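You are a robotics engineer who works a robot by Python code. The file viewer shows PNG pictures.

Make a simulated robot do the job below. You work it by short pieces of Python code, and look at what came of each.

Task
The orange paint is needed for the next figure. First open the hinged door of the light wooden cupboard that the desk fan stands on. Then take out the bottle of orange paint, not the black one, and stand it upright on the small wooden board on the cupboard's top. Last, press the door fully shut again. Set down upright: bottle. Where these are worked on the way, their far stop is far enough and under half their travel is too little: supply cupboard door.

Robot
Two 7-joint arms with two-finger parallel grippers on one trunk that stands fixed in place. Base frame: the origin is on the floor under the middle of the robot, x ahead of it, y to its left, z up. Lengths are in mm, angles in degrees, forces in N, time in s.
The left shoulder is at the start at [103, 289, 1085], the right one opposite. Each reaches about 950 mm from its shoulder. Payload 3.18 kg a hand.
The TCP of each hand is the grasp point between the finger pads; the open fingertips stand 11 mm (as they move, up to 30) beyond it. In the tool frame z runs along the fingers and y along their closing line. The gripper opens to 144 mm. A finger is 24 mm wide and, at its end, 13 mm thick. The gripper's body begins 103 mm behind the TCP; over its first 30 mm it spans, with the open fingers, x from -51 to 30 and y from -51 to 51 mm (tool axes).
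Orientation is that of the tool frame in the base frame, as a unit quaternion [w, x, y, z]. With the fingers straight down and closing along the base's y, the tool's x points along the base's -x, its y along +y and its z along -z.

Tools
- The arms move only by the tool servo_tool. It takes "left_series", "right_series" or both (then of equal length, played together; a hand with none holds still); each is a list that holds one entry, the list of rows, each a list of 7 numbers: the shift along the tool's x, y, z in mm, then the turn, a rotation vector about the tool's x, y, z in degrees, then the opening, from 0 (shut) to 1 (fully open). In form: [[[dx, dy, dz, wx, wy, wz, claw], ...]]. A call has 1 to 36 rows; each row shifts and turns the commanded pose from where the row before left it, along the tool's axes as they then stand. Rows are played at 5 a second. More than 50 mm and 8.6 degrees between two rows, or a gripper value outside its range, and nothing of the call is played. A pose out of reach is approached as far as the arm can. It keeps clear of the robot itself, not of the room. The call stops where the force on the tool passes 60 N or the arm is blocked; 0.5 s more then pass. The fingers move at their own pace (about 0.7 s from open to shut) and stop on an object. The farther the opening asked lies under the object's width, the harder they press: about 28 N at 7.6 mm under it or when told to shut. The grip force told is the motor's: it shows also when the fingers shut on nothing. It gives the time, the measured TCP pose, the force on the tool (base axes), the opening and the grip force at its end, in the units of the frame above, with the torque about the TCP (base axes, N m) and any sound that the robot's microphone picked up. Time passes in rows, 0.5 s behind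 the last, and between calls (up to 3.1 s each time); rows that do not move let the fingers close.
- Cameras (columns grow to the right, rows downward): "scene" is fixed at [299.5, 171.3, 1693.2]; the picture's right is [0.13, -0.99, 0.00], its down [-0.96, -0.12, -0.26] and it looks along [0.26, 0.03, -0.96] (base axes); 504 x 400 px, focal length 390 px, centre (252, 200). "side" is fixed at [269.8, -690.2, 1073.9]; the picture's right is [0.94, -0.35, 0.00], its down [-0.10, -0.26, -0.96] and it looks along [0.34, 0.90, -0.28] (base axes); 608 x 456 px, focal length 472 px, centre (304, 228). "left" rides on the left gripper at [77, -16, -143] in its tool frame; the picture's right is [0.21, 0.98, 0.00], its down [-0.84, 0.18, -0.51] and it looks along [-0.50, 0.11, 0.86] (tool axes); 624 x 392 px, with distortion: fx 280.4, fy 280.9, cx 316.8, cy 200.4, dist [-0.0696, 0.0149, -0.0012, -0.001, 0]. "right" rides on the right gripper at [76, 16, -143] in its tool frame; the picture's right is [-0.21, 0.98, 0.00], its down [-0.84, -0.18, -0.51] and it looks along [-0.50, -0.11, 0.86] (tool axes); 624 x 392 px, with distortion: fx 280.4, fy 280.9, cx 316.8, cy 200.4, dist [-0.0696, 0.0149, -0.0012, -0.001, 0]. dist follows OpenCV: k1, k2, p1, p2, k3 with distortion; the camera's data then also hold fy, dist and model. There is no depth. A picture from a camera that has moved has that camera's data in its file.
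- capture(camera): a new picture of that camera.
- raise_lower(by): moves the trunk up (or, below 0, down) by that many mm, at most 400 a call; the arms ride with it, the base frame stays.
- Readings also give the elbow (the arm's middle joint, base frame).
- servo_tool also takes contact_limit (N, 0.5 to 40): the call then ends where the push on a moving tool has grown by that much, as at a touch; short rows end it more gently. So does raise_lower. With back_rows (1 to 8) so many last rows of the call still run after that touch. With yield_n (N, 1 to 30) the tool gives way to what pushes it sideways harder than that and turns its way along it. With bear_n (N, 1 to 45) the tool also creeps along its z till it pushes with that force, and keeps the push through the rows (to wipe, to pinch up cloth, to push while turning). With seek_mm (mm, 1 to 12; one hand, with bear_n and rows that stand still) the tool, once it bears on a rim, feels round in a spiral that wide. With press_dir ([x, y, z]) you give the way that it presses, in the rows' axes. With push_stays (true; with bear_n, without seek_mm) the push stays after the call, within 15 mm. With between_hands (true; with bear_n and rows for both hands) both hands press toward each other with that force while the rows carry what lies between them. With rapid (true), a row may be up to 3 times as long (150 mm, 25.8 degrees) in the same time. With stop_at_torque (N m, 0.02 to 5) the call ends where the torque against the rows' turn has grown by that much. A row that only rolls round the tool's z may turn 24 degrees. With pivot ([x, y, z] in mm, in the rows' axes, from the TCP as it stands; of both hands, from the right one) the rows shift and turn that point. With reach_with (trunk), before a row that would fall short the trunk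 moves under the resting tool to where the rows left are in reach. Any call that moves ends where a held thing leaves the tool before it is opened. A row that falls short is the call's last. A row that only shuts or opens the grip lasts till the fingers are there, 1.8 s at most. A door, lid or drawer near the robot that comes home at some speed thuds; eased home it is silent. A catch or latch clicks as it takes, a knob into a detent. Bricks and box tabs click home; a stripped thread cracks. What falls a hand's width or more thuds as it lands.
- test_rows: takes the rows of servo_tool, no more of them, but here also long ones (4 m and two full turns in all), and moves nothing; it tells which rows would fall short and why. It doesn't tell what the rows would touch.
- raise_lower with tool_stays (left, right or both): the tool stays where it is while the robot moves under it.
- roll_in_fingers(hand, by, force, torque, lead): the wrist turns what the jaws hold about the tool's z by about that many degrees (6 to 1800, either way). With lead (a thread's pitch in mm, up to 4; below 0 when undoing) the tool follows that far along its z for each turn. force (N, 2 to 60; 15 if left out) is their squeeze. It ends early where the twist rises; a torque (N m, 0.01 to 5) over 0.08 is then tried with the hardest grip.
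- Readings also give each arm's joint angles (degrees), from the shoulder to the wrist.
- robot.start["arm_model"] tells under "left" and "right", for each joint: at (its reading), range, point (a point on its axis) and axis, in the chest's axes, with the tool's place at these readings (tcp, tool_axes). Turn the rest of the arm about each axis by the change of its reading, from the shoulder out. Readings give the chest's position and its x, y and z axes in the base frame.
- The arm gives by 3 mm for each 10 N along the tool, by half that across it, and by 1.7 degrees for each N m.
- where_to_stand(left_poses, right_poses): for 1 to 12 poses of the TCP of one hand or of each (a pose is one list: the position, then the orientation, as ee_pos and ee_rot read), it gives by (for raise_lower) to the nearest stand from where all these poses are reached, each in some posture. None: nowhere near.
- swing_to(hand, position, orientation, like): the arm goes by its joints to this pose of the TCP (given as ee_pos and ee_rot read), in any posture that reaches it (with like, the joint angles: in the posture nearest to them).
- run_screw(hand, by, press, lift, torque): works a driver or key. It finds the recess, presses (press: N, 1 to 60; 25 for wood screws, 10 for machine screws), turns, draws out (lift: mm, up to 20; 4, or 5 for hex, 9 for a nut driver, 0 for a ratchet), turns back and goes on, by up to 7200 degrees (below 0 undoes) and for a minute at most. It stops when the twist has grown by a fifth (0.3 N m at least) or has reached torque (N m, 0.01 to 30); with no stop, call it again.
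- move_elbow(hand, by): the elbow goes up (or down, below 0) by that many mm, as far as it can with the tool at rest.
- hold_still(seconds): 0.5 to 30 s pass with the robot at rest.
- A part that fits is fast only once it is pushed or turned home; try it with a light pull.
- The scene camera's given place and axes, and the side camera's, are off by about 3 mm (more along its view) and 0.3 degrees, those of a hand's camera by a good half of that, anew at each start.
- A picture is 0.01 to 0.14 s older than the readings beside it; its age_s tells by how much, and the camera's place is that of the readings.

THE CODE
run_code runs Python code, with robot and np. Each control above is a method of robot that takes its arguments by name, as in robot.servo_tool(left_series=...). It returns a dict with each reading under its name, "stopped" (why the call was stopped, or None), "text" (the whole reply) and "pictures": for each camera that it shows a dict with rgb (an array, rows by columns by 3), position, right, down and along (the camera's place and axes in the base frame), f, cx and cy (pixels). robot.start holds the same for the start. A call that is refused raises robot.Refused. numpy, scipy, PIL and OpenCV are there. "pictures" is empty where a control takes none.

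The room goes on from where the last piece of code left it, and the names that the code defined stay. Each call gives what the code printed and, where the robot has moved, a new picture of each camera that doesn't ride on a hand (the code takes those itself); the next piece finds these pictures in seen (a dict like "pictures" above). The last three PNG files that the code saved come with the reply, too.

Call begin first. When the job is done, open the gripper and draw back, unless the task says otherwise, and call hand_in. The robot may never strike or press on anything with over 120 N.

Request:
begin()

```text
The code runs in /workdir/runs/start0.
time: 0.0
left_ee_pos: [370.6, 442.3, 963.8]
left_ee_rot: [0.0, 0.0, 1.0, 0.0]
left_contact_force: [-0.1, -0.5, 0.4]
left_ft_torque: [0.03, -0.01, 0.02]
left_grip_width: 144.0
left_grip_force: 0.1
left_joint angles: [59.1, 89.2, -18.2, 133.7, 162.4, -140.2, 101.3]
left_elbow: [133.1, 652.5, 1095.8]
right_ee_pos: [537.6, -37.4, 966.8]
right_ee_rot: [0.0, 0.001, 1.0, 0.001]
right_contact_force: [0.6, 0.5, -0.6]
right_ft_torque: [-0.02, 0.0, 0.04]
right_grip_width: 143.5
right_grip_force: 0.0
right_joint angles: [126.9, 15.9, -96.6, 94.8, -102.7, 106.8, -136.7]
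right_elbow: [433.1, -358.4, 1218.7]
trunk travel left (down, up): [-170.0, 200.0]
chest position: [83.9, -0.1, 1092.0]
chest axes: [[0.9672, -0.0002, -0.254], [0.0002, 1.0, 0.0], [0.254, -0.0001, 0.9672]]
at 0 s; pictures: scene, side
```

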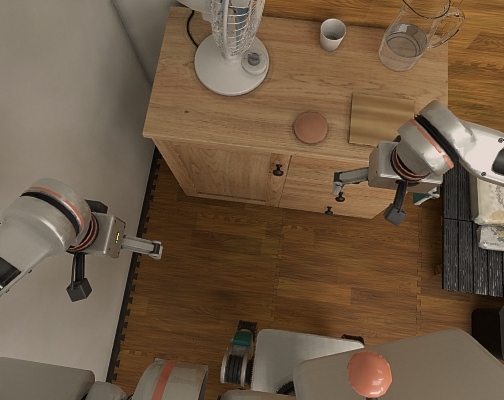

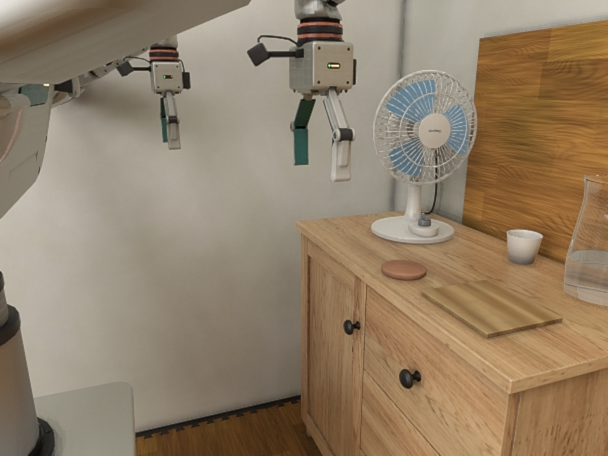

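```python
from PIL import Image
import cv2, json
print(robot.start.keys())
print({k:v for k,v in robot.start.items() if k not in ('pictures','text')})
P=robot.start['pictures']
for k,v in P.items():
    print(k,{a:b for a,b in v.items() if a!='rgb'})
def save(pic,name,s=2,crop=None):
    im=Image.fromarray(np.array(pic['rgb'],dtype=np.uint8))
    if crop: im=im.crop(crop)
    im=im.resize((int(im.width*s),int(im.height*s)),Image.LANCZOS); im.save(name)
save(P['scene'],'scene.png',2.5); save(P['side'],'side.png',2)
```

```text
dict_keys(['stopped', 'text', 'time', 'left_ee_pos', 'left_ee_rot', 'left_contact_force', 'left_ft_torque', 'left_grip_width', 'left_grip_force', 'left_joint angles', 'left_elbow', 'right_ee_pos', 'right_ee_rot', 'right_contact_force', 'right_ft_torque', 'right_grip_width', 'right_grip_force', 'right_joint angles', 'right_elbow', 'trunk travel left (down, up)', 'chest position', 'chest axes', 'pictures', 'arm_model'])
{'stopped': None, 'time': 0.0, 'left_ee_pos': [370.6, 442.3, 963.8], 'left_ee_rot': [0.0, 0.0, 1.0, 0.0], 'left_contact_force': [-0.1, -0.5, 0.4], 'left_ft_torque': [0.03, -0.01, 0.02], 'left_grip_width': 144.0, 'left_grip_force': 0.1, 'left_joint angles': [59.1, 89.2, -18.2, 133.7, 162.4, -140.2, 101.3], 'left_elbow': [133.1, 652.5, 1095.8], 'right_ee_pos': [537.6, -37.4, 966.8], 'right_ee_rot': [0.0, 0.001, 1.0, 0.001], 'right_contact_force': [0.6, 0.5, -0.6], 'right_ft_torque': [-0.02, 0.0, 0.04], 'right_grip_width': 143.5, 'right_grip_force': 0.0, 'right_joint angles': [126.9, 15.9, -96.6, 94.8, -102.7, 106.8, -136.7], 'right_elbow': [433.1, -358.4, 1218.7], 'trunk travel left (down, up)': [-170.0, 200.0], 'chest position': [83.9, -0.1, 1092.0], 'chest axes': [[0.9672, -0.0002, -0.254], [0.0002, 1.0, 0.0], [0.254, -0.0001, 0.9672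]], 'arm_model': {'left': {'at': [59.11, 89.19, -18.21, 133.7, 162.42, -140.15, 101.33], 'range': [[-66.0, 170.0], [-23.0, 147.0], [-147.0, 147.0], [2.0, 144.0], [-164.0, 164.0], [-164.0, 164.0], [-172.0, 172.0]], 'point': [[20.0, 215.6, 0.0], [20.0, 288.6, 0.0], [21.3, 397.8, -0.8], [48.1, 652.4, 17.8], [122.5, 600.3, 83.3], [245.5, 441.7, 192.6], [259.5, 441.7, 139.4]], 'axis': [[0.0, -1.0, 0.0], [0.5134, 0.0, 0.8581], [-0.0121, -0.9999, 0.0072], [0.6546, -0.0134, -0.7558], [-0.5381, 0.694, -0.4784], [-0.9484, 0.1698, 0.2677], [-0.2544, 0.0004, 0.9671]], 'slides': [False, False, False, False, False, False, False], 'tcp': [309.3, 441.7, -50.2], 'tool_axes': [[-0.9671, -0.0006, -0.2544], [-0.0005, 1.0, -0.0005], [0.2544, -0.0004, -0.9671]]}, 'right': {'at': [126.92, 15.93, -96.57, 94.76, -102.71, 106.85, -136.73], 'range': [[-66.0, 170.0], [-23.0, 147.0], [-147.0, 147.0], [2.0, 144.0], [-164.0, 164.0], [-164.0, 164.0], [-172.0, 172.0]], 'point': [[20.0, -215.6, 0.0], [20.0, -288.6, 0.0], [104.0, -318.6, 63.1], [308.8, -358.6, 212.5], [357.4, -259.9, 233.3], [408.1, -37.2, 238.8], [422.0, -37.2, 185.6]], 'axis': [[0.0, -1.0, 0.0], [0.6007, 0.0, -0.7995], [0.7687, -0.2745, 0.5776], [-0.5717, 0.11, 0.8131], [0.222, 0.9748, 0.0241], [-0.4473, 0.6307, -0.6341], [0.2533, 0.0, -0.9674]], 'slides': [False, False, False, False, False, False, False], 'tcp': [471.7, -37.2, -4.0], 'tool_axes': [[-0.9674, 0.0003, -0.2533], [0.0003, 1.0, 0.0001], [0.2533, 0.0, -0.9674]]}}}
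scene {'position': array([ 299.5,  171.3, 1693.2]), 'right': array([ 0.1276, -0.9918,  0.    ]), 'down': array([-0.9565, -0.123 , -0.2647]), 'along': array([ 0.2625,  0.0338, -0.9643]), 'f': 390.1, 'cx': 252.0, 'cy': 200.0, 'age_s': 0.069}
right {'position': array([ 461.9,  -20.6, 1108.4]), 'right': array([ 0.2101,  0.9777, -0.0013]), 'down': array([ 0.8436, -0.1805,  0.5056]), 'along': array([ 0.4941, -0.1072, -0.8628]), 'f': 280.4, 'cx': 316.8, 'cy': 200.4, 'fy': 280.9, 'dist': array([-0.0696,  0.0149, -0.0012, -0.001 ,  0.    ]), 'model': 'radial', 'age_s': 0.043}
left {'position': array([ 293.3,  426.3, 1105.6]), 'right': array([-2.096e-01,  9.778e-01,  4.000e-04]), 'down': array([0.8424, 0.1804, 0.5078]), 'along': array([ 0.4964,  0.1067, -0.8615]), 'f': 280.4, 'cx': 316.8, 'cy': 200.4, 'fy': 280.9, 'dist': array([-0.0696,  0.0149, -0.0012, -0.001 ,  0.    ]), 'model': 'radial', 'age_s': 0.04}
side {'position': array([ 269.8, -690.2, 1073.9]), 'right': array([ 0.9361, -0.3518,  0.    ]), 'down': array([-0.0983, -0.2614, -0.9602]), 'along': array([ 0.3378,  0.8988, -0.2793]), 'f': 471.8, 'cx': 304.0, 'cy': 228.0, 'age_s': 0.091}
at 0 s; pictures: scene.png, side.png
```

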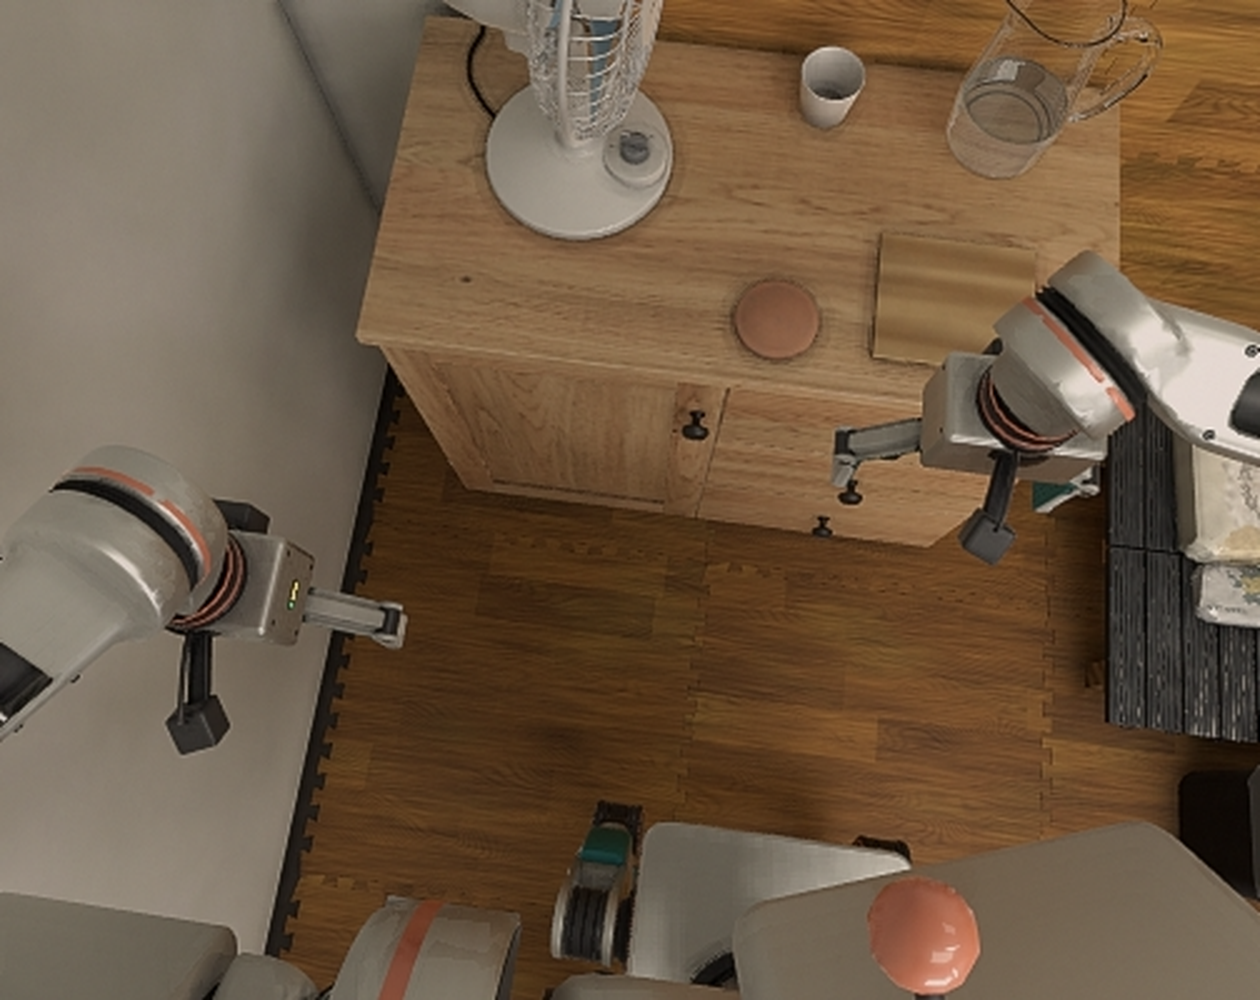

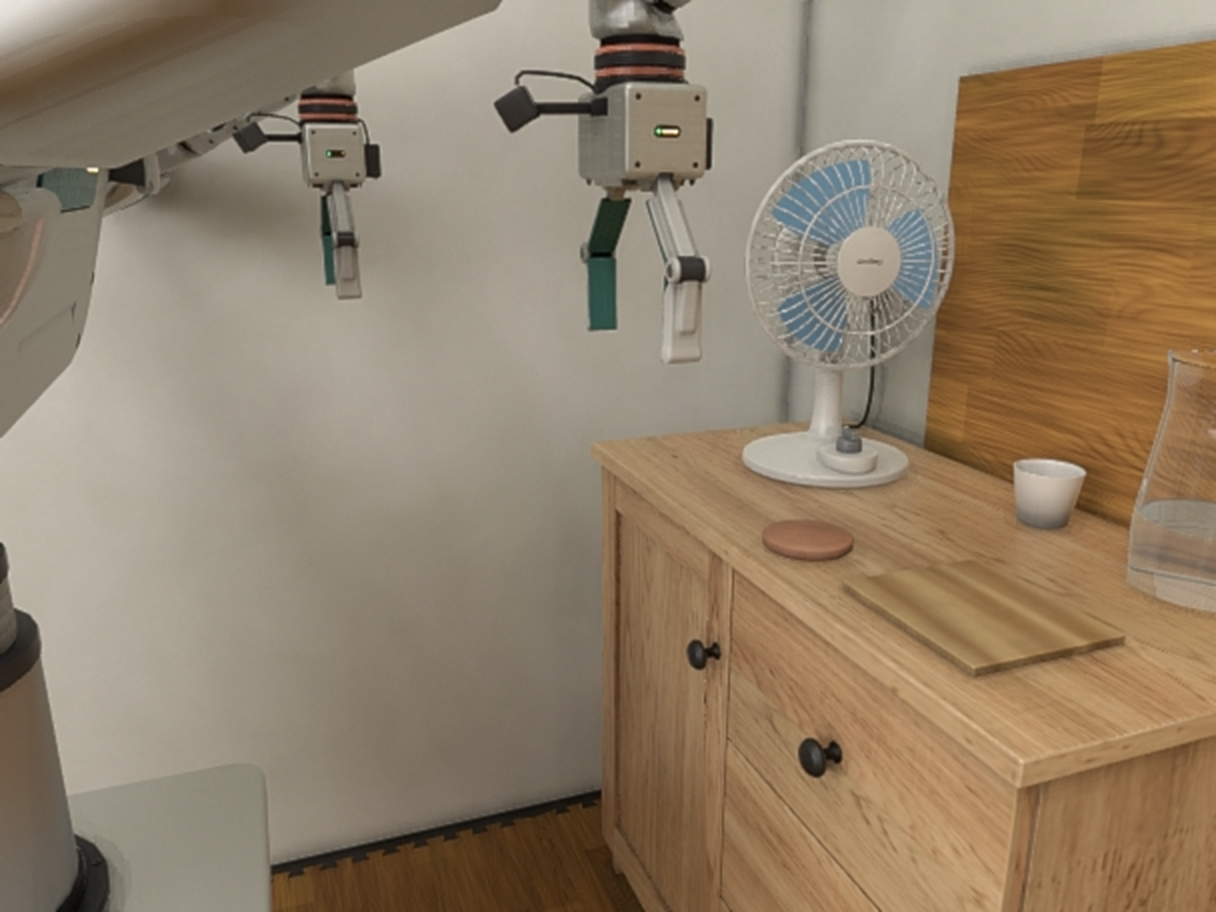

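```python
a=robot.capture(camera='left'); b=robot.capture(camera='right')
print(a.keys()); 
for r in (a,b):
    for k,v in r['pictures'].items(): print(k,{x:y for x,y in v.items() if x!='rgb'})
L0=a['pictures']['left']; R0=b['pictures']['right']
save(L0,'l.png',1.5); save(R0,'r.png',1.5)
```

```text
dict_keys(['stopped', 'text', 'taken', 'pictures'])
left {'position': array([ 293.3,  426.3, 1105.6]), 'right': array([-2.096e-01,  9.778e-01,  4.000e-04]), 'down': array([0.8424, 0.1804, 0.5078]), 'along': array([ 0.4964,  0.1067, -0.8615]), 'f': 280.4, 'cx': 316.8, 'cy': 200.4, 'fy': 280.9, 'dist': array([-0.0696,  0.0149, -0.0012, -0.001 ,  0.    ]), 'model': 'radial', 'age_s': 0.04}
right {'position': array([ 461.9,  -20.6, 1108.4]), 'right': array([ 0.2101,  0.9777, -0.0013]), 'down': array([ 0.8436, -0.1805,  0.5056]), 'along': array([ 0.4941, -0.1072, -0.8628]), 'f': 280.4, 'cx': 316.8, 'cy': 200.4, 'fy': 280.9, 'dist': array([-0.0696,  0.0149, -0.0012, -0.001 ,  0.    ]), 'model': 'radial', 'age_s': 0.043}
at 0 s; pictures: l.png, r.png
```

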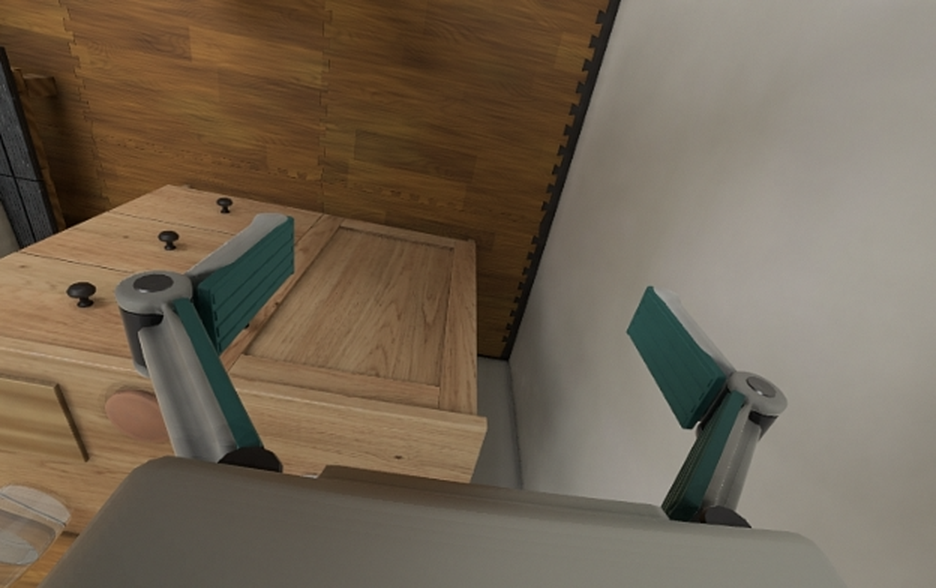

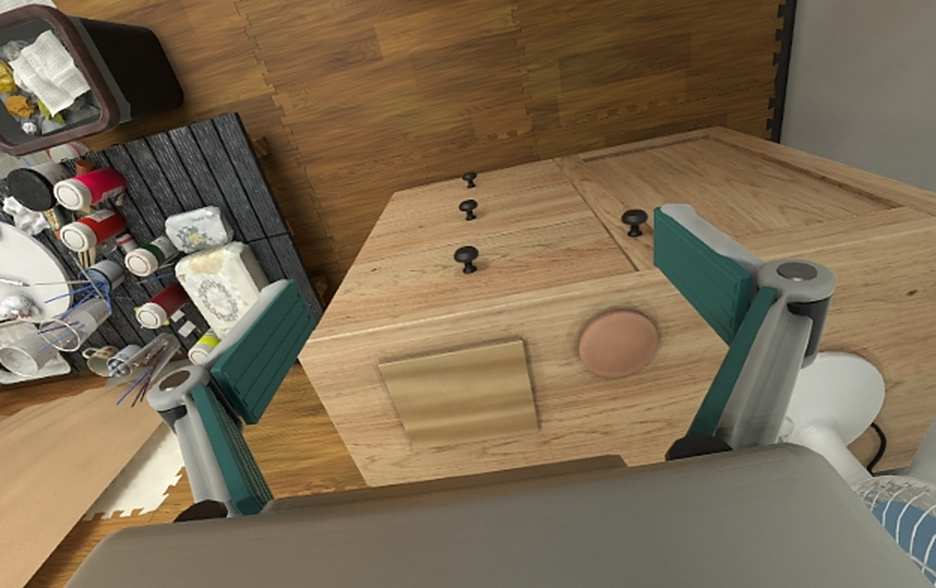

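```python
from scipy.spatial.transform import Rotation as Rot
def ray(pic,u,v):
    if 'dist' in pic and pic['dist'] is not None:
        K=np.array([[pic['f'],0,pic['cx']],[0,pic.get('fy',pic['f']),pic['cy']],[0,0,1.]])
        x,y=cv2.undistortPointsIter(np.array([[[u,v]]],float),K,np.array(pic['dist'],float),None,None,(3,50,1e-9))[0,0]
    else:
        x=(u-pic['cx'])/pic['f']; y=(v-pic['cy'])/pic['f']
    d=np.array(pic['along'])+x*np.array(pic['right'])+y*np.array(pic['down'])
    return np.array(pic['position'],float), d/np.linalg.norm(d)
def tri(*obs):
    A=np.zeros((3,3));b=np.zeros(3);rs=[]
    for pic,u,v in obs:
        o,d=ray(pic,u,v);M=np.eye(3)-np.outer(d,d);A+=M;b+=M@o;rs.append((o,M))
    p=np.linalg.solve(A,b)
    return p.round(1),[round(float(np.linalg.norm(M@(p-o))),1) for o,M in rs]
def onplane(pic,u,v,ax,val):
    o,d=ray(pic,u,v);t=(val-o[ax])/d[ax];return (o+t*d).round(1)
def proj(pic,p):
    q=np.array(p,float)-pic['position'];x=q@pic['right']/(q@pic['along']);y=q@pic['down']/(q@pic['along'])
    if 'dist' in pic:
        k1,k2,p1,p2,k3=pic['dist'];r2=x*x+y*y;f=1+k1*r2+k2*r2*r2
        x,y=x*f+2*p1*x*y+p2*(r2+2*x*x),y*f+p1*(r2+2*y*y)+2*p2*x*y
    return np.array([pic['cx']+pic['f']*x,pic['cy']+pic.get('fy',pic['f'])*y]).round(1)
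S0=P['scene'];D0=P['side']
print('knob',tri((S0,695/2.5,430/2.5),(D0,698/2,655/2),(R0,634/1.5,217/1.5)))
print('top front left',tri((S0,358/2.5,337/2.5),(D0,593/2,445/2),(L0,487/1.5,433/1.5)))
print('top front right',tri((D0,1022/2,765/2),(R0,298/1.5,355/1.5)))
print('board FL',tri((S0,873/2.5,357/2.5),(D0,843/2,582/2),(R0,521/1.5,341/1.5)))
print('board BL',tri((S0,880/2.5,234/2.5),(D0,972/2,560/2),(R0,538/1.5,430/1.5)))
print('board FR',tri((D0,975/2,670/2),(R0,379/1.5,364/1.5)))
print('board BR',tri((S0,1036/2.5,250/2.5),(D0,1124/2,637/2),(R0,413/1.5,447/1.5)))
print('coaster',tri((S0,777/2.5,318/2.5),(D0,808/2,535/2),(R0,618/1.5,343/1.5)))
print('drawer knob',tri((D0,812/2,757/2),(R0,466/1.5,254/1.5),(L0,81/1.5,290/1.5)))
print('door top right',tri((S0,728/2.5,388/2.5),(D0,733/2,570/2),(R0,638/1.5,271/1.5)))
print('door bot right',tri((S0,697/2.5,517/2.5),(R0,555/1.5,158/1.5)))
print('bot left',tri((S0,468/2.5,488/2.5),(L0,475/1.5,240/1.5)))
print('wall', onplane(S0,385/2.5,365/2.5,2,0),onplane(S0,265/2.5,950/2.5,2,0))
save(D0,'a.png',5,(280,200,440,456)); save(S0,'b.png',6,(130,120,330,230))
```

```text
knob (array([691.5, 145.5, 577.4]), [8.6, 2.4, 6.2])
top front left (array([708.8, 527.9, 716.1]), [5.2, 4.5, 5.6])
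top front right (array([ 711.3, -288.6,  714.2]), [5.0, 5.0])
board FL (array([746.8, -29.9, 727.1]), [6.0, 2.1, 4.1])
board BL (array([894.3, -28.7, 726.4]), [6.9, 3.4, 4.4])
board FR (array([ 744.6, -197.3,  724.3]), [2.0, 2.0])
board BR (array([ 895.6, -199.6,  725.7]), [8.1, 3.0, 6.5])
coaster (array([775.8,  76.6, 729.2]), [8.2, 1.3, 7.5])
drawer knob (array([689.2, -80.7, 591.5]), [0.2, 4.2, 4.3])
door top right (array([711.1, 115.8, 684.7]), [4.0, 1.1, 5.0])
door bot right (array([697.6, 112.2, 148.9]), [7.5, 7.5])
bot left (array([748.8, 525.8, -22.5]), [3.5, 3.5])
wall [961.8 718.8   0. ] [-53.7 714.    0. ]
at 0 s; pictures: a.png, b.png
```

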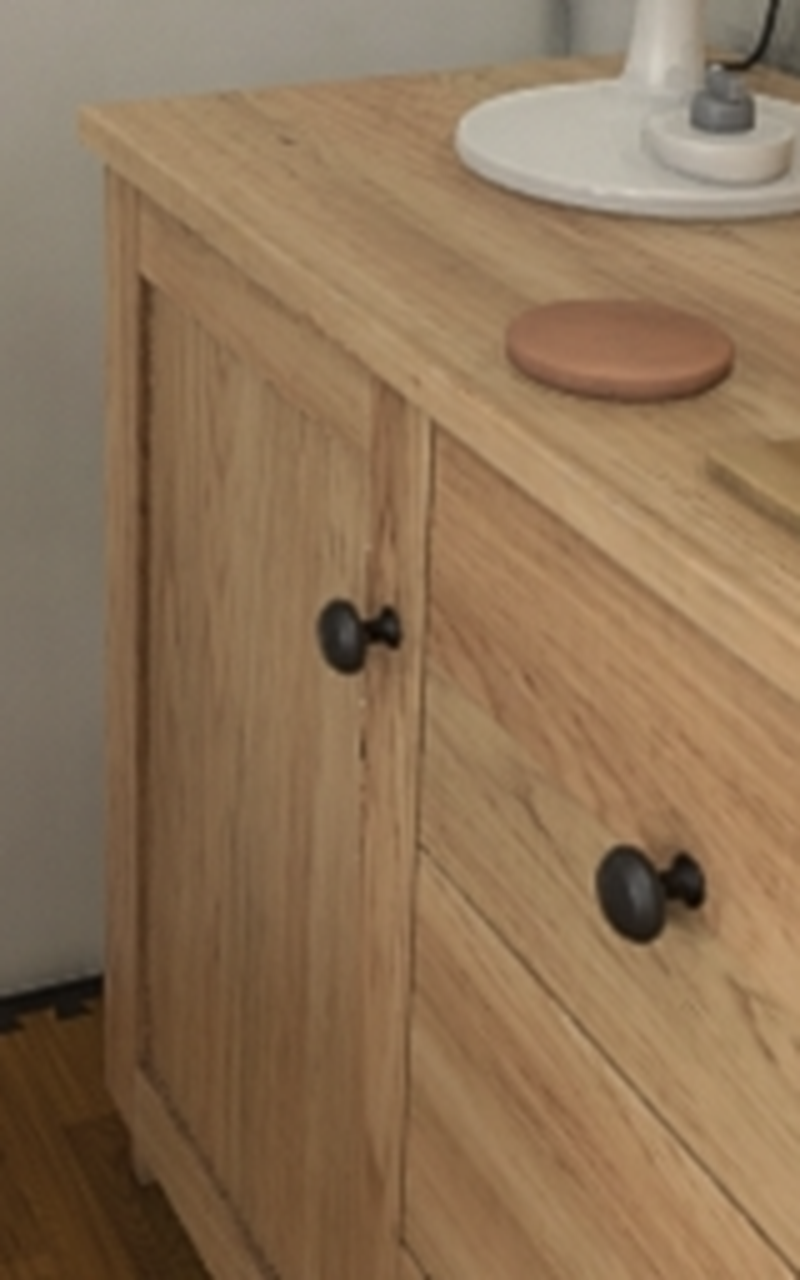

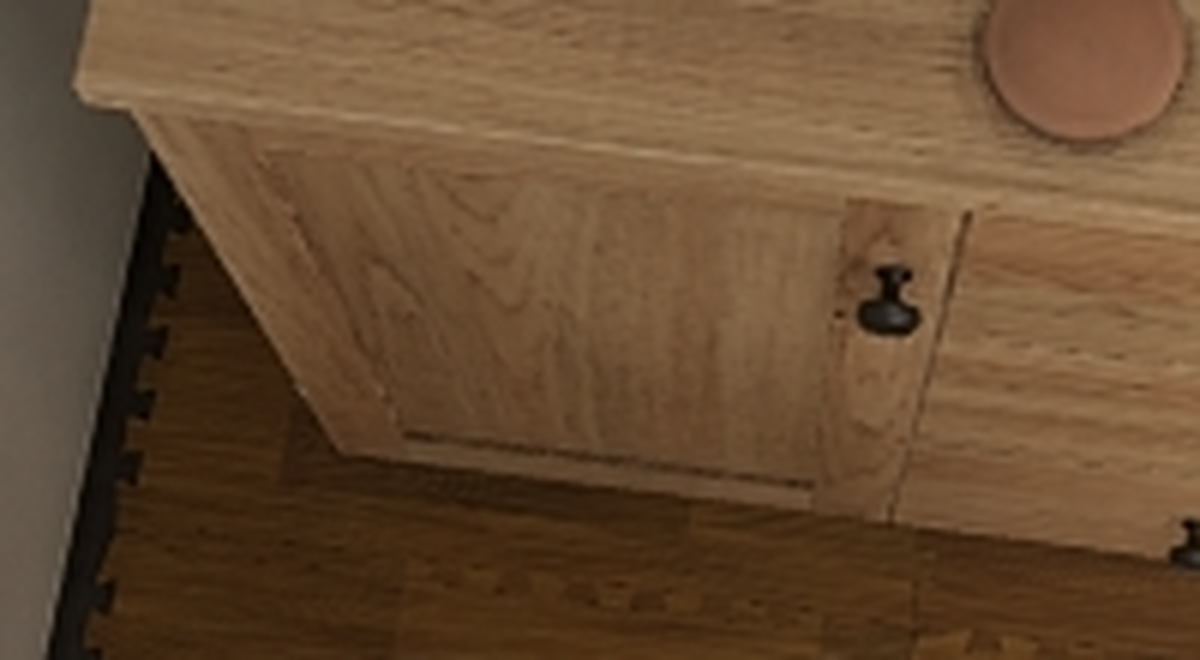

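```python
def q2R(q): return Rot.from_quat([q[1],q[2],q[3],q[0]]).as_matrix()
def R2q(R):
    x,y,z,w=Rot.from_matrix(R).as_quat(); return [float(w),float(x),float(y),float(z)]
def Rzx(z,x):
    z=np.array(z,float);z/=np.linalg.norm(z);x=np.array(x,float);x=x-z*(x@z);x/=np.linalg.norm(x)
    return np.column_stack([x,np.cross(z,x),z])
def pose(p,R): return [float(v) for v in p]+R2q(R)
AM=robot.start['arm_model']
def fk(hand,q,st):
    m=AM[hand];Rc=np.array(st['chest axes']).T;pc=np.array(st['chest position'])
    R=np.eye(3);t=np.zeros(3);pts=[]
    for i in range(7):
        p=np.array(m['point'][i]);a=np.array(m['axis'][i]);a=a/np.linalg.norm(a)
        pts.append(pc+Rc@(R@p+t))
        Ri=Rot.from_rotvec(a*np.radians(q[i]-m['at'][i])).as_matrix()
        t=R@(p-Ri@p)+t;R=R@Ri
    return pc+Rc@(R@np.array(m['tcp'])+t), Rc@R@np.array(m['tool_axes']).T, np.array(pts)
ST=robot.start
for h in ('left','right'):
    p,R,pts=fk(h,ST[h+'_joint angles'],ST);print(p.round(1),R.round(2),pts.round(0))
H=np.array([722,508.])
def knob(th,r=363,n=32,z=577):
    t=np.radians(th);return np.array([H[0]-r*np.sin(t)-n*np.cos(t),H[1]-r*np.cos(t)+n*np.sin(t),z])
for xs in ([0,1,0],[0,-1,0]):
    ps=[pose(knob(t),Rzx([1,0,0],xs)) for t in (0,30,60,90)]
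    print(robot.where_to_stand(left_poses=ps)['text'])
for xs in ([0,0,1],[0,0,-1]):
  for z in (200,300,450,550):
    print(xs,z,robot.where_to_stand(left_poses=[pose([830,300,z],Rzx([1,0,-.3],xs))])['text'])
for z in (200,300,350): print([onplane(S0,u/2.5,v/2.5,2,z) for u,v in [(650,825),(905,855),(600,803),(555,900)]])
```

```text
[370.5 441.8 964.9] [[-1.  0.  0.]
 [ 0.  1.  0.]
 [-0.  0. -1.]] [[ 103.  215. 1087.]
 [ 103.  288. 1087.]
 [ 104.  398. 1086.]
 [ 135.  652. 1097.]
 [ 224.  600. 1141.]
 [ 370.  442. 1216.]
 [ 370.  442. 1161.]]
[538.8 -37.2 967.9] [[-1. -0. -0.]
 [-0.  1. -0.]
 [ 0. -0. -1.]] [[ 103. -216. 1087.]
 [ 103. -289. 1087.]
 [ 200. -319. 1127.]
 [ 437. -359. 1219.]
 [ 489. -260. 1227.]
 [ 539.  -37. 1219.]
 [ 539.  -37. 1164.]]
by: None
by: None
[0, 0, 1] 200 by: None
[0, 0, 1] 300 by: None
[0, 0, 1] 450 by: -100.0
[0, 0, 1] 550 by: -100.0
[0, 0, -1] 200 by: None
[0, 0, -1] 300 by: None
[0, 0, -1] 450 by: -100.0
[0, 0, -1] 550 by: -100.0
[array([223.4, 132.2, 200. ]), array([ 229.5, -237.9,  200. ]), array([244.4, 208.5, 200. ]), array([105.2, 254.3, 200. ])]
[array([228.5, 134.9, 300. ]), array([ 234.2, -210.5,  300. ]), array([248.1, 206. , 300. ]), array([118.2, 248.7, 300. ])]
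[array([231.1, 136.2, 350. ]), array([ 236.6, -196.8,  350. ]), array([250. , 204.8, 350. ]), array([124.7, 245.9, 350. ])]
at 0 s; pictures: scene, side
```

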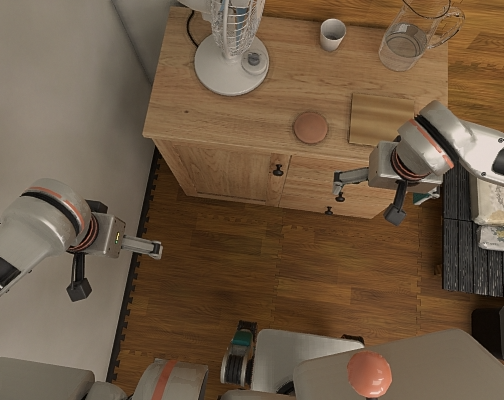

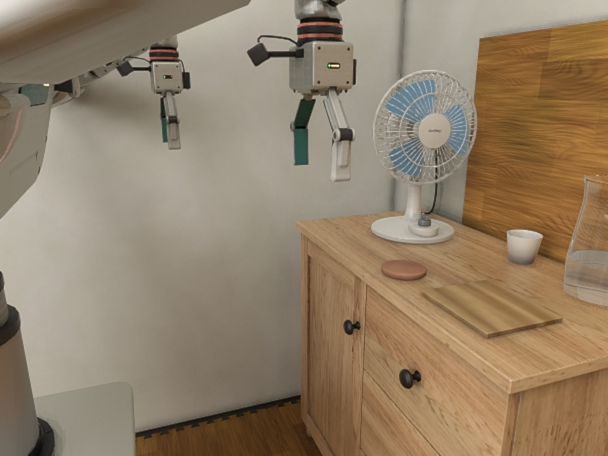

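```python
def dirv(yaw,pitch):
    y,p=np.radians([yaw,pitch]);return np.array([np.cos(y)*np.cos(p),np.sin(y)*np.cos(p),-np.sin(p)])
def Rside(yaw,pitch,s):
    y=np.radians(yaw);return Rzx(dirv(yaw,pitch),[-s*np.sin(y),s*np.cos(y),0])
for h in ('left','right'):
  for th in (0,30,60,75,90):
    out=[]
    for yaw in (-30,0,30):
      for pitch in (0,25):
        r=robot.where_to_stand(**{h+'_poses':[pose(knob(th),Rside(yaw,pitch,1))]})
        out.append((yaw,pitch,r.get('by')))
    print(h,th,out)
```

```text
left 0 [(-30, 0, -100.0), (-30, 25, 0.0), (0, 0, -100.0), (0, 25, 0.0), (30, 0, -100.0), (30, 25, 0.0)]
left 30 [(-30, 0, 0.0), (-30, 25, 0.0), (0, 0, None), (0, 25, 0.0), (30, 0, None), (30, 25, 0.0)]
left 60 [(-30, 0, 0.0), (-30, 25, 0.0), (0, 0, 0.0), (0, 25, 0.0), (30, 0, None), (30, 25, 0.0)]
left 75 [(-30, 0, -100.0), (-30, 25, 0.0), (0, 0, 0.0), (0, 25, 0.0), (30, 0, 0.0), (30, 25, 0.0)]
left 90 [(-30, 0, -100.0), (-30, 25, 0.0), (0, 0, 0.0), (0, 25, 0.0), (30, 0, 0.0), (30, 25, 0.0)]
right 0 [(-30, 0, None), (-30, 25, None), (0, 0, None), (0, 25, -100.0), (30, 0, -100.0), (30, 25, -100.0)]
right 30 [(-30, 0, None), (-30, 25, None), (0, 0, None), (0, 25, None), (30, 0, None), (30, 25, None)]
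right 60 [(-30, 0, None), (-30, 25, None), (0, 0, None), (0, 25, None), (30, 0, None), (30, 25, None)]
right 75 [(-30, 0, None), (-30, 25, None), (0, 0, None), (0, 25, None), (30, 0, None), (30, 25, None)]
right 90 [(-30, 0, None), (-30, 25, None), (0, 0, None), (0, 25, None), (30, 0, None), (30, 25, None)]
at 0 s; pictures: scene, side
```

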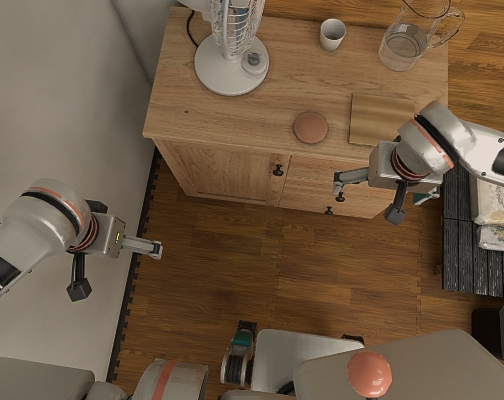

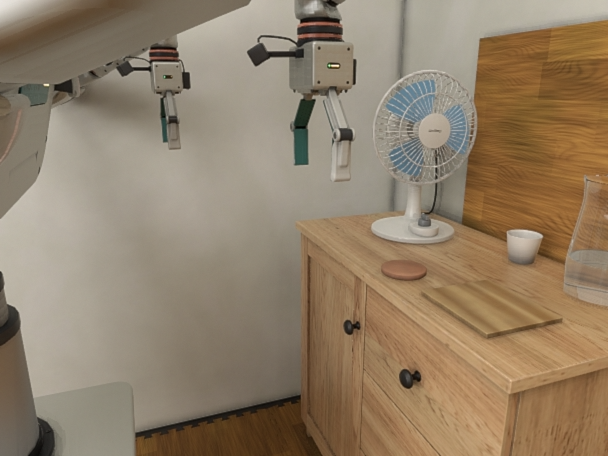

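```python
import time
GR={'left':1.0,'right':1.0}
def upd(r,show=True):
    global ST
    if 'left_ee_pos' in r: ST=r
    if show:
        print('t',r.get('time'),'stopped:',r.get('stopped'))
        for h in ('left',):
            print(h,r[h+'_ee_pos'],'z',q2R(r[h+'_ee_rot'])[:,2].round(3),'x',q2R(r[h+'_ee_rot'])[:,0].round(3),'F',r[h+'_contact_force'],'T',r[h+'_ft_torque'],'w',r[h+'_grip_width'],'gf',r[h+'_grip_force'],'\n  q',r[h+'_joint angles'],'elb',r[h+'_elbow'])
        ex=[l for l in r['text'].split('\n') if not l.startswith(('left_','right_','time','chest axes'))]
        print('  ',ex)
    return r
def cur(h): return np.array(ST[h+'_ee_pos'],float),q2R(ST[h+'_ee_rot'])
def rows_for(h,wps,step=30,astep=6,g=None,start=None):
    p,R=start if start is not None else cur(h);rows=[]
    g=GR[h] if g is None else g
    for (p1,R1) in wps:
        p1=np.array(p1,float); R1=R if R1 is None else R1
        rv=Rot.from_matrix(R.T@R1).as_rotvec()
        n=max(1,int(np.ceil(max(np.linalg.norm(p1-p)/step,np.degrees(np.linalg.norm(rv))/astep)-1e-6)))
        d=(p1-p)/n;dR=Rot.from_rotvec(rv/n).as_matrix()
        for i in range(n):
            rows.append([float(v) for v in list(R.T@d)+list(np.degrees(rv/n))+[g]]);R=R@dR
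        p=p1
    return rows
def move(h,wps,step=30,astep=6,g=None,show=True,**kw):
    rows=rows_for(h,wps,step,astep,g)
    if g is not None: GR[h]=g
    for i in range(0,len(rows),36):
        r=robot.servo_tool(**{h+'_series':[rows[i:i+36]]},**kw)
        last=(i+36>=len(rows)) or r['stopped']
        upd(r,show and last)
        if r['stopped']: break
    return r
def test(h,wps,step=50,astep=8.5,start=None):
    rows=rows_for(h,wps,step,astep,start=start)
    if len(rows)>36: rows=rows_for(h,wps,2000,180,start=start)
    r=robot.test_rows(**{h+'_series':[rows]});print(len(rows),r['text']);return r
def grip(h,g,n=1):
    GR[h]=g
    return upd(robot.servo_tool(**{h+'_series':[[[0,0,0,0,0,0,g]]*n]}))
def cap(c,name=None,s=1.5,rot=0):
    p=robot.capture(camera=c)['pictures'][c]
    if name:
        save(p,name,s)
        if rot: Image.open(name).rotate(rot,expand=True).save(name)
    return p
r=upd(robot.raise_lower(by=-100));print(r['text'])
for s in (1,-1):
    test('left',[([560,260,700],Rside(-20,30,s)),([610,175,577],Rside(-20,5,s))])
```

```text
t 2.0 stopped: None
left [370.3, 441.4, 863.9] z [ 0.    -0.004 -1.   ] x [-1.  0. -0.] F [-0.1, -1.1, -0.5] T [-0.02, 0.01, 0.04] w 144.0 gf 0.1 
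  q [66.9, 135.3, -22.4, 142.1, 151.5, -83.9, 48.4] elb [64.1, 554.4, 1206.1]
   ['trunk travel left (down, up): [-70.0, 300.0]', 'chest position: [154.1, 0.7, 989.6]']
time: 2.0
left_ee_pos: [370.3, 441.4, 863.9]
left_ee_rot: [0.0, 0.0, 1.0, -0.002]
left_contact_force: [-0.1, -1.1, -0.5]
left_ft_torque: [-0.02, 0.01, 0.04]
left_grip_width: 144.0
left_grip_force: 0.1
left_joint angles: [66.9, 135.3, -22.4, 142.1, 151.5, -83.9, 48.4]
left_elbow: [64.1, 554.4, 1206.1]
right_ee_pos: [539.7, -37.0, 867.4]
right_ee_rot: [-0.001, 0.001, 1.0, 0.002]
right_contact_force: [0.5, -0.8, 0.2]
right_ft_torque: [0.0, 0.03, -0.01]
right_grip_width: 143.5
right_grip_force: 0.1
right_joint angles: [149.6, 18.2, -93.2, 106.7, -100.7, 106.2, -126.2]
right_elbow: [496.1, -371.7, 1119.9]
trunk travel left (down, up): [-70.0, 300.0]
chest position: [154.1, 0.7, 989.6]
chest axes: [[0.81, 0.0, -0.5864], [0.0, 1.0, -0.0001], [0.5864, 0.0001, 0.81]]
19 left hand would fall short: row 1, 2, 3, 4, 5, 6, 7, 8, 9, 10, 11, 12, 13, 14, 15, 16, 17, 18, 19 (row 1: joint 4 at its end (1 is at the shoulder); short by 10.0 mm and 4.0 degrees; another posture of the arm reaches the last pose; with reach_with the robot looks for a place from which the rows are in reach)
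15 left hand would fall short: row 3, 4, 5, 6, 7, 8, 9, 10, 11, 12 (row 3: joint 4 at its end (1 is at the shoulder); short by 29.0 mm and 8.0 degrees; another posture of the arm reaches the last pose; with reach_with the robot looks for a place from which the rows are in reach)
at 2 s; pictures: scene, side
```

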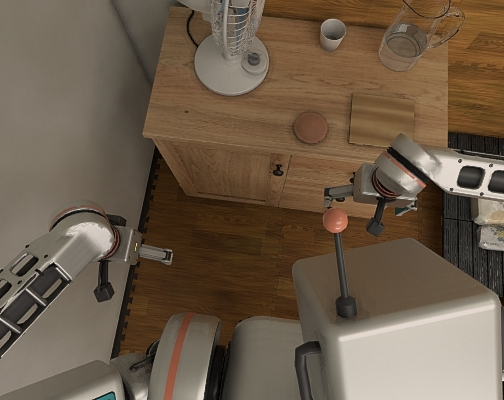

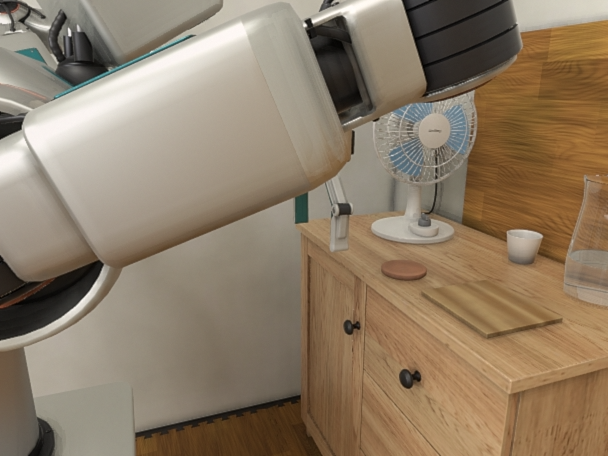

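```python
from scipy.optimize import least_squares
def fkf(hand,q,st):
    m=AMN[hand];Rc=np.array(st['chest axes']).T;pc=np.array(st['chest position'])
    R=np.eye(3);t=np.zeros(3);pts=np.zeros((7,3));axs=np.zeros((7,3))
    for i in range(7):
        p=m['p'][i];K=m['K'][i];pts[i]=R@p+t;axs[i]=R@m['a'][i]
        an=np.radians(q[i]-m['at'][i]);Ri=np.eye(3)+np.sin(an)*K+(1-np.cos(an))*K@K
        t=R@(p-Ri@p)+t;R=R@Ri
    return pc+Rc@(R@m['tcp']+t),Rc@R@m['T'],pc+pts@Rc.T,axs@Rc.T
AMN={}
for h in AM:
    m=AM[h];a=np.array(m['axis']);a/=np.linalg.norm(a,axis=1)[:,None]
    AMN[h]=dict(p=np.array(m['point']),a=a,K=[np.array([[0,-v[2],v[1]],[v[2],0,-v[0]],[-v[1],v[0],0]]) for v in a],at=np.array(m['at']),tcp=np.array(m['tcp']),T=np.array(m['tool_axes']).T,rng=np.array(m['range']))
def ik(h,p,R,q0,st=None,it=60,cen=0.05):
    st=st or ST;q=np.array(q0,float);rg=AMN[h]['rng'];mid=rg.mean(1);hw=(rg[:,1]-rg[:,0])/2
    for k in range(it):
        p1,R1,pts,ax=fkf(h,q,st)
        e=np.r_[(p-p1)/300,Rot.from_matrix(R@R1.T).as_rotvec()]
        J=np.vstack([np.cross(ax,p1-pts).T/300,ax.T])
        Jp=J.T@np.linalg.inv(J@J.T+1e-3*np.eye(6))
        dq=Jp@e
        if k<it-10: dq+=(np.eye(7)-np.linalg.pinv(J)@J)@(-cen*((q-mid)/hw)**3)
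        dq*=min(1,0.4/max(1e-9,np.abs(dq).max()))
        q=np.clip(q+np.degrees(dq),rg[:,0]+1,rg[:,1]-1)
    p1,R1,pts,ax=fkf(h,q,st)
    err=np.linalg.norm(p-p1)+np.degrees(np.linalg.norm(Rot.from_matrix(R@R1.T).as_rotvec()))*3
    return q,err,pts,float(np.min(np.minimum(q-rg[:,0],rg[:,1]-q)))
def iks(h,p,R,n=25,st=None):
    rs=np.random.RandomState(0);rg=AMN[h]['rng'];out=[]
    for i in range(n):
        q,e,pts,mg=ik(h,np.array(p,float),R,rg[:,0]+(rg[:,1]-rg[:,0])*rs.rand(7),st,it=80,cen=0.3)
        if e<2 and all(np.abs(q-o[0]).max()>25 for o in out): out.append((q,e,pts,mg))
    out.sort(key=lambda o:-o[3]);return out
for s in (1,-1):
    print('s',s)
    for q,e,pts,mg in iks('left',knob(0),Rside(-20,5,s))[:5]:
        print(q.round(0),round(mg),'elb',pts[3].round(0),'wr',pts[5].round(0))
        qq=q
        for th in range(15,91,15):
            qq,e,pts,mg=ik('left',knob(th),Rside(-20,5,s),qq,it=25)
            if th%45==0: print('     ',th,qq.round(0),round(e),round(mg),'elb',pts[3].round(0),'wr',pts[5].round(0))
```

```text
s 1
[ 48.  37. -57. 105. -55. -40.  20.] 39 elb [250. 486. 681.] wr [455. 230. 599.]
      45 [ 10.  64. -53. 123. -84. -63.  55.] 0 21 elb [108. 606. 807.] wr [208. 359. 599.]
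      90 [  -8.   87.  -52.   98.  -78. -105.  112.] 0 46 elb [155. 652. 934.] wr [124. 625. 599.]
[ 28.  14. -23. 105. -26.  -9. -50.] 37 elb [147. 367. 622.] wr [455. 230. 599.]
      45 [-18.  16.   3. 123. -34.  23. -58.] 0 21 elb [-94. 389. 747.] wr [208. 359. 599.]
      90 [-27.  29.  31.  98. -31.  63. -59.] 0 39 elb [-94. 479. 811.] wr [124. 625. 599.]
[ 29.  17. -25. 105. 136.  11. 141.] 28 elb [154. 381. 625.] wr [455. 230. 599.]
      45 [-18.  11.   5. 123. 146. -27. 146.] 0 18 elb [-98. 362. 741.] wr [208. 359. 599.]
      90 [-18.  18.  40.  97. 163. -71. 171.] 24 1 elb [-91. 422. 760.] wr [124. 626. 599.]
[  23.   -3.   -7.  105. -126.   18.   22.] 20 elb [120. 267. 617.] wr [455. 230. 599.]
      45 [  -9.   52.  -27.  123. -102.  -43.   56.] 0 21 elb [ 23. 567. 791.] wr [208. 359. 599.]
      90 [ -36.   84.  -20.   98.  -84. -100.  111.] 0 30 elb [134. 650. 935.] wr [124. 625. 599.]
s -1
[ 49.  37. -58. 105. 105.  40.  -0.] 39 elb [253. 488. 683.] wr [455. 231. 599.]
      45 [ 10.  64. -53. 124.  63.  63.  21.] 0 20 elb [109. 606. 807.] wr [208. 360. 599.]
      90 [ -5.  87. -54.  98.  36. 105.  46.] 0 46 elb [156. 652. 934.] wr [124. 626. 599.]
[  75.   43.  -93.  105.  -42.  -65. -137.] 35 elb [353. 513. 753.] wr [455. 231. 599.]
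      45 [  44.   69.  -93.  124.  -69.  -81. -121.] 0 20 elb [192. 617. 817.] wr [208. 360. 599.]
      90 [  20.   88.  -81.   98.  -76. -107.  -68.] 0 46 elb [163. 652. 933.] wr [124. 626. 599.]
[ 25.   6. -15. 105.  37. -10.  61.] 29 elb [130. 319. 616.] wr [455. 231. 599.]
      45 [-16.  37. -12. 124.  35.  27.  57.] 0 20 elb [-44. 503. 773.] wr [208. 360. 599.]
      90 [-44.  62.   9.  98.  20.  75.  75.] 0 22 elb [ 11. 612. 917.] wr [124. 626. 599.]
[  24.    5.  -13.  105. -143.   11. -131.] 21 elb [128. 312. 616.] wr [455. 231. 599.]
      45 [ -14.   43.  -17.  124. -117.  -33. -118.] 0 20 elb [-18. 532. 781.] wr [208. 360. 599.]
      90 [ -46.   73.    0.   98. -101.  -86.  -68.] 0 20 elb [ 70. 638. 932.] wr [124. 626. 599.]
[ 32.  22. -31. 105. -52. -17. 167.] 5 elb [171. 409. 633.] wr [455. 231. 599.]
      45 [-18.  15.   3. 124. -35.  24. 123.] 0 20 elb [-95. 388. 746.] wr [208. 360. 599.]
      90 [-31.  36.  26.  98. -17.  62. 111.] 0 35 elb [-83. 514. 841.] wr [124. 626. 599.]
at 2 s; pictures: none, as the robot has not moved
```

```python
Rk=Rside(-20,5,-1);pk=knob(0);ppre=pk-150*Rk[:,2]
q1,e,pts,mg=ik('left',ppre,Rk,[49,37,-58,105,105,40,0]);print(ppre,q1.round(0),e,mg)
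def path(h,q1):
    q0=np.array(ST[h+'_joint angles'])
    for t in np.linspace(0,1,11):
        p,R,pts,ax=fkf(h,q0+(q1-q0)*t,ST);print(round(t,1),'tcp',p.round(0),'cam',(p+R@[77,-16,-143]).round(0),'wr',pts[5].round(0),'elb',pts[3].round(0))
path('left',q1)
```

```text
[549.582479   196.10779801 590.07336141] [ 27.  50. -53. 122.  88.  48.   4.] 5.124372464662965e-13 21.68915951057261
0.0 tcp [371. 443. 863.] cam [ 294.  427. 1007.] wr [ 371.  443. 1114.] elb [  66.  554. 1207.]
0.1 tcp [418. 410. 828.] cam [329. 422. 964.] wr [ 396.  460. 1073.] elb [ 101.  589. 1175.]
0.2 tcp [461. 375. 796.] cam [359. 411. 919.] wr [ 417.  471. 1024.] elb [ 133.  617. 1135.]
0.3 tcp [498. 341. 768.] cam [386. 395. 873.] wr [431. 475. 970.] elb [ 160.  637. 1088.]
0.4 tcp [530. 310. 741.] cam [406. 373. 827.] wr [439. 471. 911.] elb [ 181.  650. 1036.]
0.5 tcp [555. 283. 715.] cam [420. 346. 782.] wr [438. 459. 850.] elb [195. 654. 981.]
0.6 tcp [572. 259. 690.] cam [427. 316. 739.] wr [428. 439. 791.] elb [201. 649. 924.]
0.7 tcp [580. 240. 664.] cam [427. 282. 700.] wr [410. 411. 734.] elb [198. 637. 868.]
0.8 tcp [580. 223. 639.] cam [421. 247. 667.] wr [384. 374. 684.] elb [189. 616. 815.]
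0.9 tcp [569. 209. 614.] cam [408. 210. 639.] wr [352. 331. 643.] elb [172. 588. 767.]
1.0 tcp [550. 196. 590.] cam [391. 172. 618.] wr [315. 282. 612.] elb [149. 553. 726.]
at 2 s; pictures: none, as the robot has not moved
```

```python
r=upd(robot.swing_to(hand='left',position=list(map(float,ppre)),orientation=R2q(Rk),like=list(map(float,q1))))
L1=cap('left','l.png',2)
R1=cap('right','r.png',1.5)
print(proj(L1,pk))
```

```text
Traceback (most recent call last):
  File "code9", line 2, in <module>
    r=upd(robot.swing_to(hand='left',position=list(map(float,ppre)),orientation=R2q(Rk),like=list(map(float,q1))))
          ~~~~~~~~~~~~~~^^^^^^^^^^^^^^^^^^^^^^^^^^^^^^^^^^^^^^^^^^^^^^^^^^^^^^^^^^^^^^^^^^^^^^^^^^^^^^^^^^^^^^^^^
Refused: it found no way there; nothing moved
at 2 s; pictures: scene, side
```

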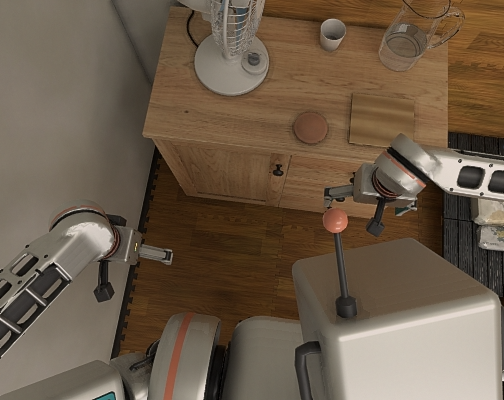

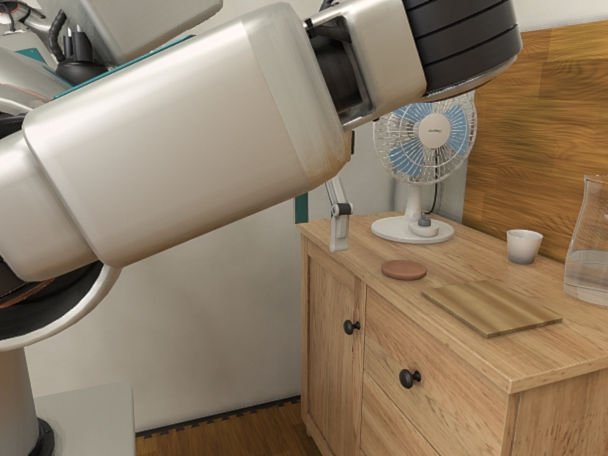

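```python
q0=np.array(ST['left_joint angles'])
wps=[]
for t in np.linspace(0.1,1,10):
    p,R,pts,ax=fkf('left',q0+(q1-q0)*t,ST);wps.append((p,R))
    print(round(t,1),robot.where_to_stand(left_poses=[pose(p,R)])['text'])
test('left',wps)
for th in (0,15,30,45,60,75,90):
    print(th,[(yaw,pit,robot.where_to_stand(left_poses=[pose(knob(th),Rside(yaw,pit,-1))]).get('by')) for yaw in (-30,-20,-10) for pit in (5,15)])
```

```text
0.1 by: 0.0
0.2 by: 0.0
0.3 by: 0.0
0.4 by: 0.0
0.5 by: 0.0
0.6 by: 0.0
0.7 by: 0.0
0.8 by: 0.0
0.9 by: 0.0
1.0 by: 0.0
20 every row is in reach
0 [(-30, 5, 0.0), (-30, 15, 0.0), (-20, 5, 0.0), (-20, 15, 0.0), (-10, 5, 0.0), (-10, 15, 0.0)]
15 [(-30, 5, 0.0), (-30, 15, 0.0), (-20, 5, 0.0), (-20, 15, 0.0), (-10, 5, 0.0), (-10, 15, 0.0)]
30 [(-30, 5, 0.0), (-30, 15, 0.0), (-20, 5, 0.0), (-20, 15, 0.0), (-10, 5, None), (-10, 15, 0.0)]
45 [(-30, 5, 0.0), (-30, 15, 0.0), (-20, 5, 0.0), (-20, 15, 0.0), (-10, 5, 0.0), (-10, 15, 0.0)]
60 [(-30, 5, 0.0), (-30, 15, 0.0), (-20, 5, 0.0), (-20, 15, 0.0), (-10, 5, 0.0), (-10, 15, 0.0)]
75 [(-30, 5, 0.0), (-30, 15, 0.0), (-20, 5, 0.0), (-20, 15, 0.0), (-10, 5, 0.0), (-10, 15, 0.0)]
90 [(-30, 5, 0.0), (-30, 15, 0.0), (-20, 5, 0.0), (-20, 15, 0.0), (-10, 5, 0.0), (-10, 15, 0.0)]
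at 2 s; pictures: scene, side
```

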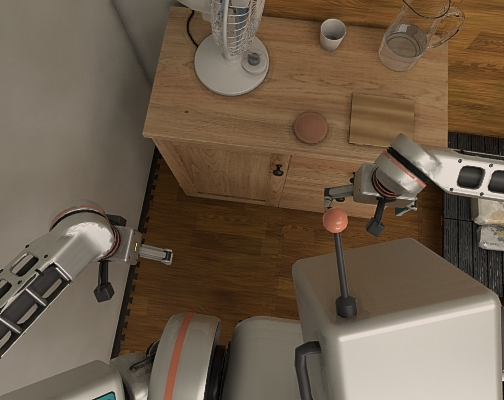

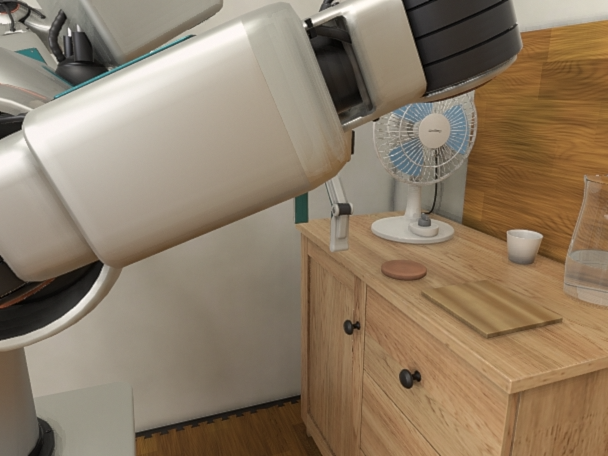

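```python
r=move('left',wps[:5],step=25,astep=5)
r=move('left',wps[5:],step=25,astep=5)
L1=cap('left','l.png',2)
R1=cap('right','r.png',1.5)
print(proj(L1,pk))
```

```text
t 5.6 stopped: None
left [555.3, 282.3, 713.6] z [ 0.464 -0.703 -0.539] x [-0.886 -0.354 -0.3  ] F [-0.4, 0.3, -0.5] T [-0.01, -0.03, -0.02] w 144.0 gf 0.1 
  q [60.5, 91.9, -50.8, 131.7, 119.2, -19.5, 27.0] elb [193.4, 655.0, 974.1]
   ["left joints allow a turn about the tool's z of: [200.0, -140.0]", 'trunk travel left (down, up): [-70.0, 300.0]', 'chest position: [153.6, 0.6, 989.7]']
t 9.1 stopped: None
left [548.0, 195.6, 589.6] z [ 0.938 -0.336 -0.085] x [-0.337 -0.941  0.001] F [0.1, -0.1, 0.0] T [0.01, -0.01, 0.04] w 144.0 gf 0.1 
  q [5.2, 27.2, -20.7, 122.2, 88.9, 13.0, 6.6] elb [26.6, 443.2, 680.1]
   ["left joints allow a turn about the tool's z of: [360.0, -240.0]", 'trunk travel left (down, up): [-70.0, 300.0]', 'chest position: [153.9, 0.6, 989.4]']
[317.8 121.5]
at 9 s; pictures: scene, side, l.png, r.png
```

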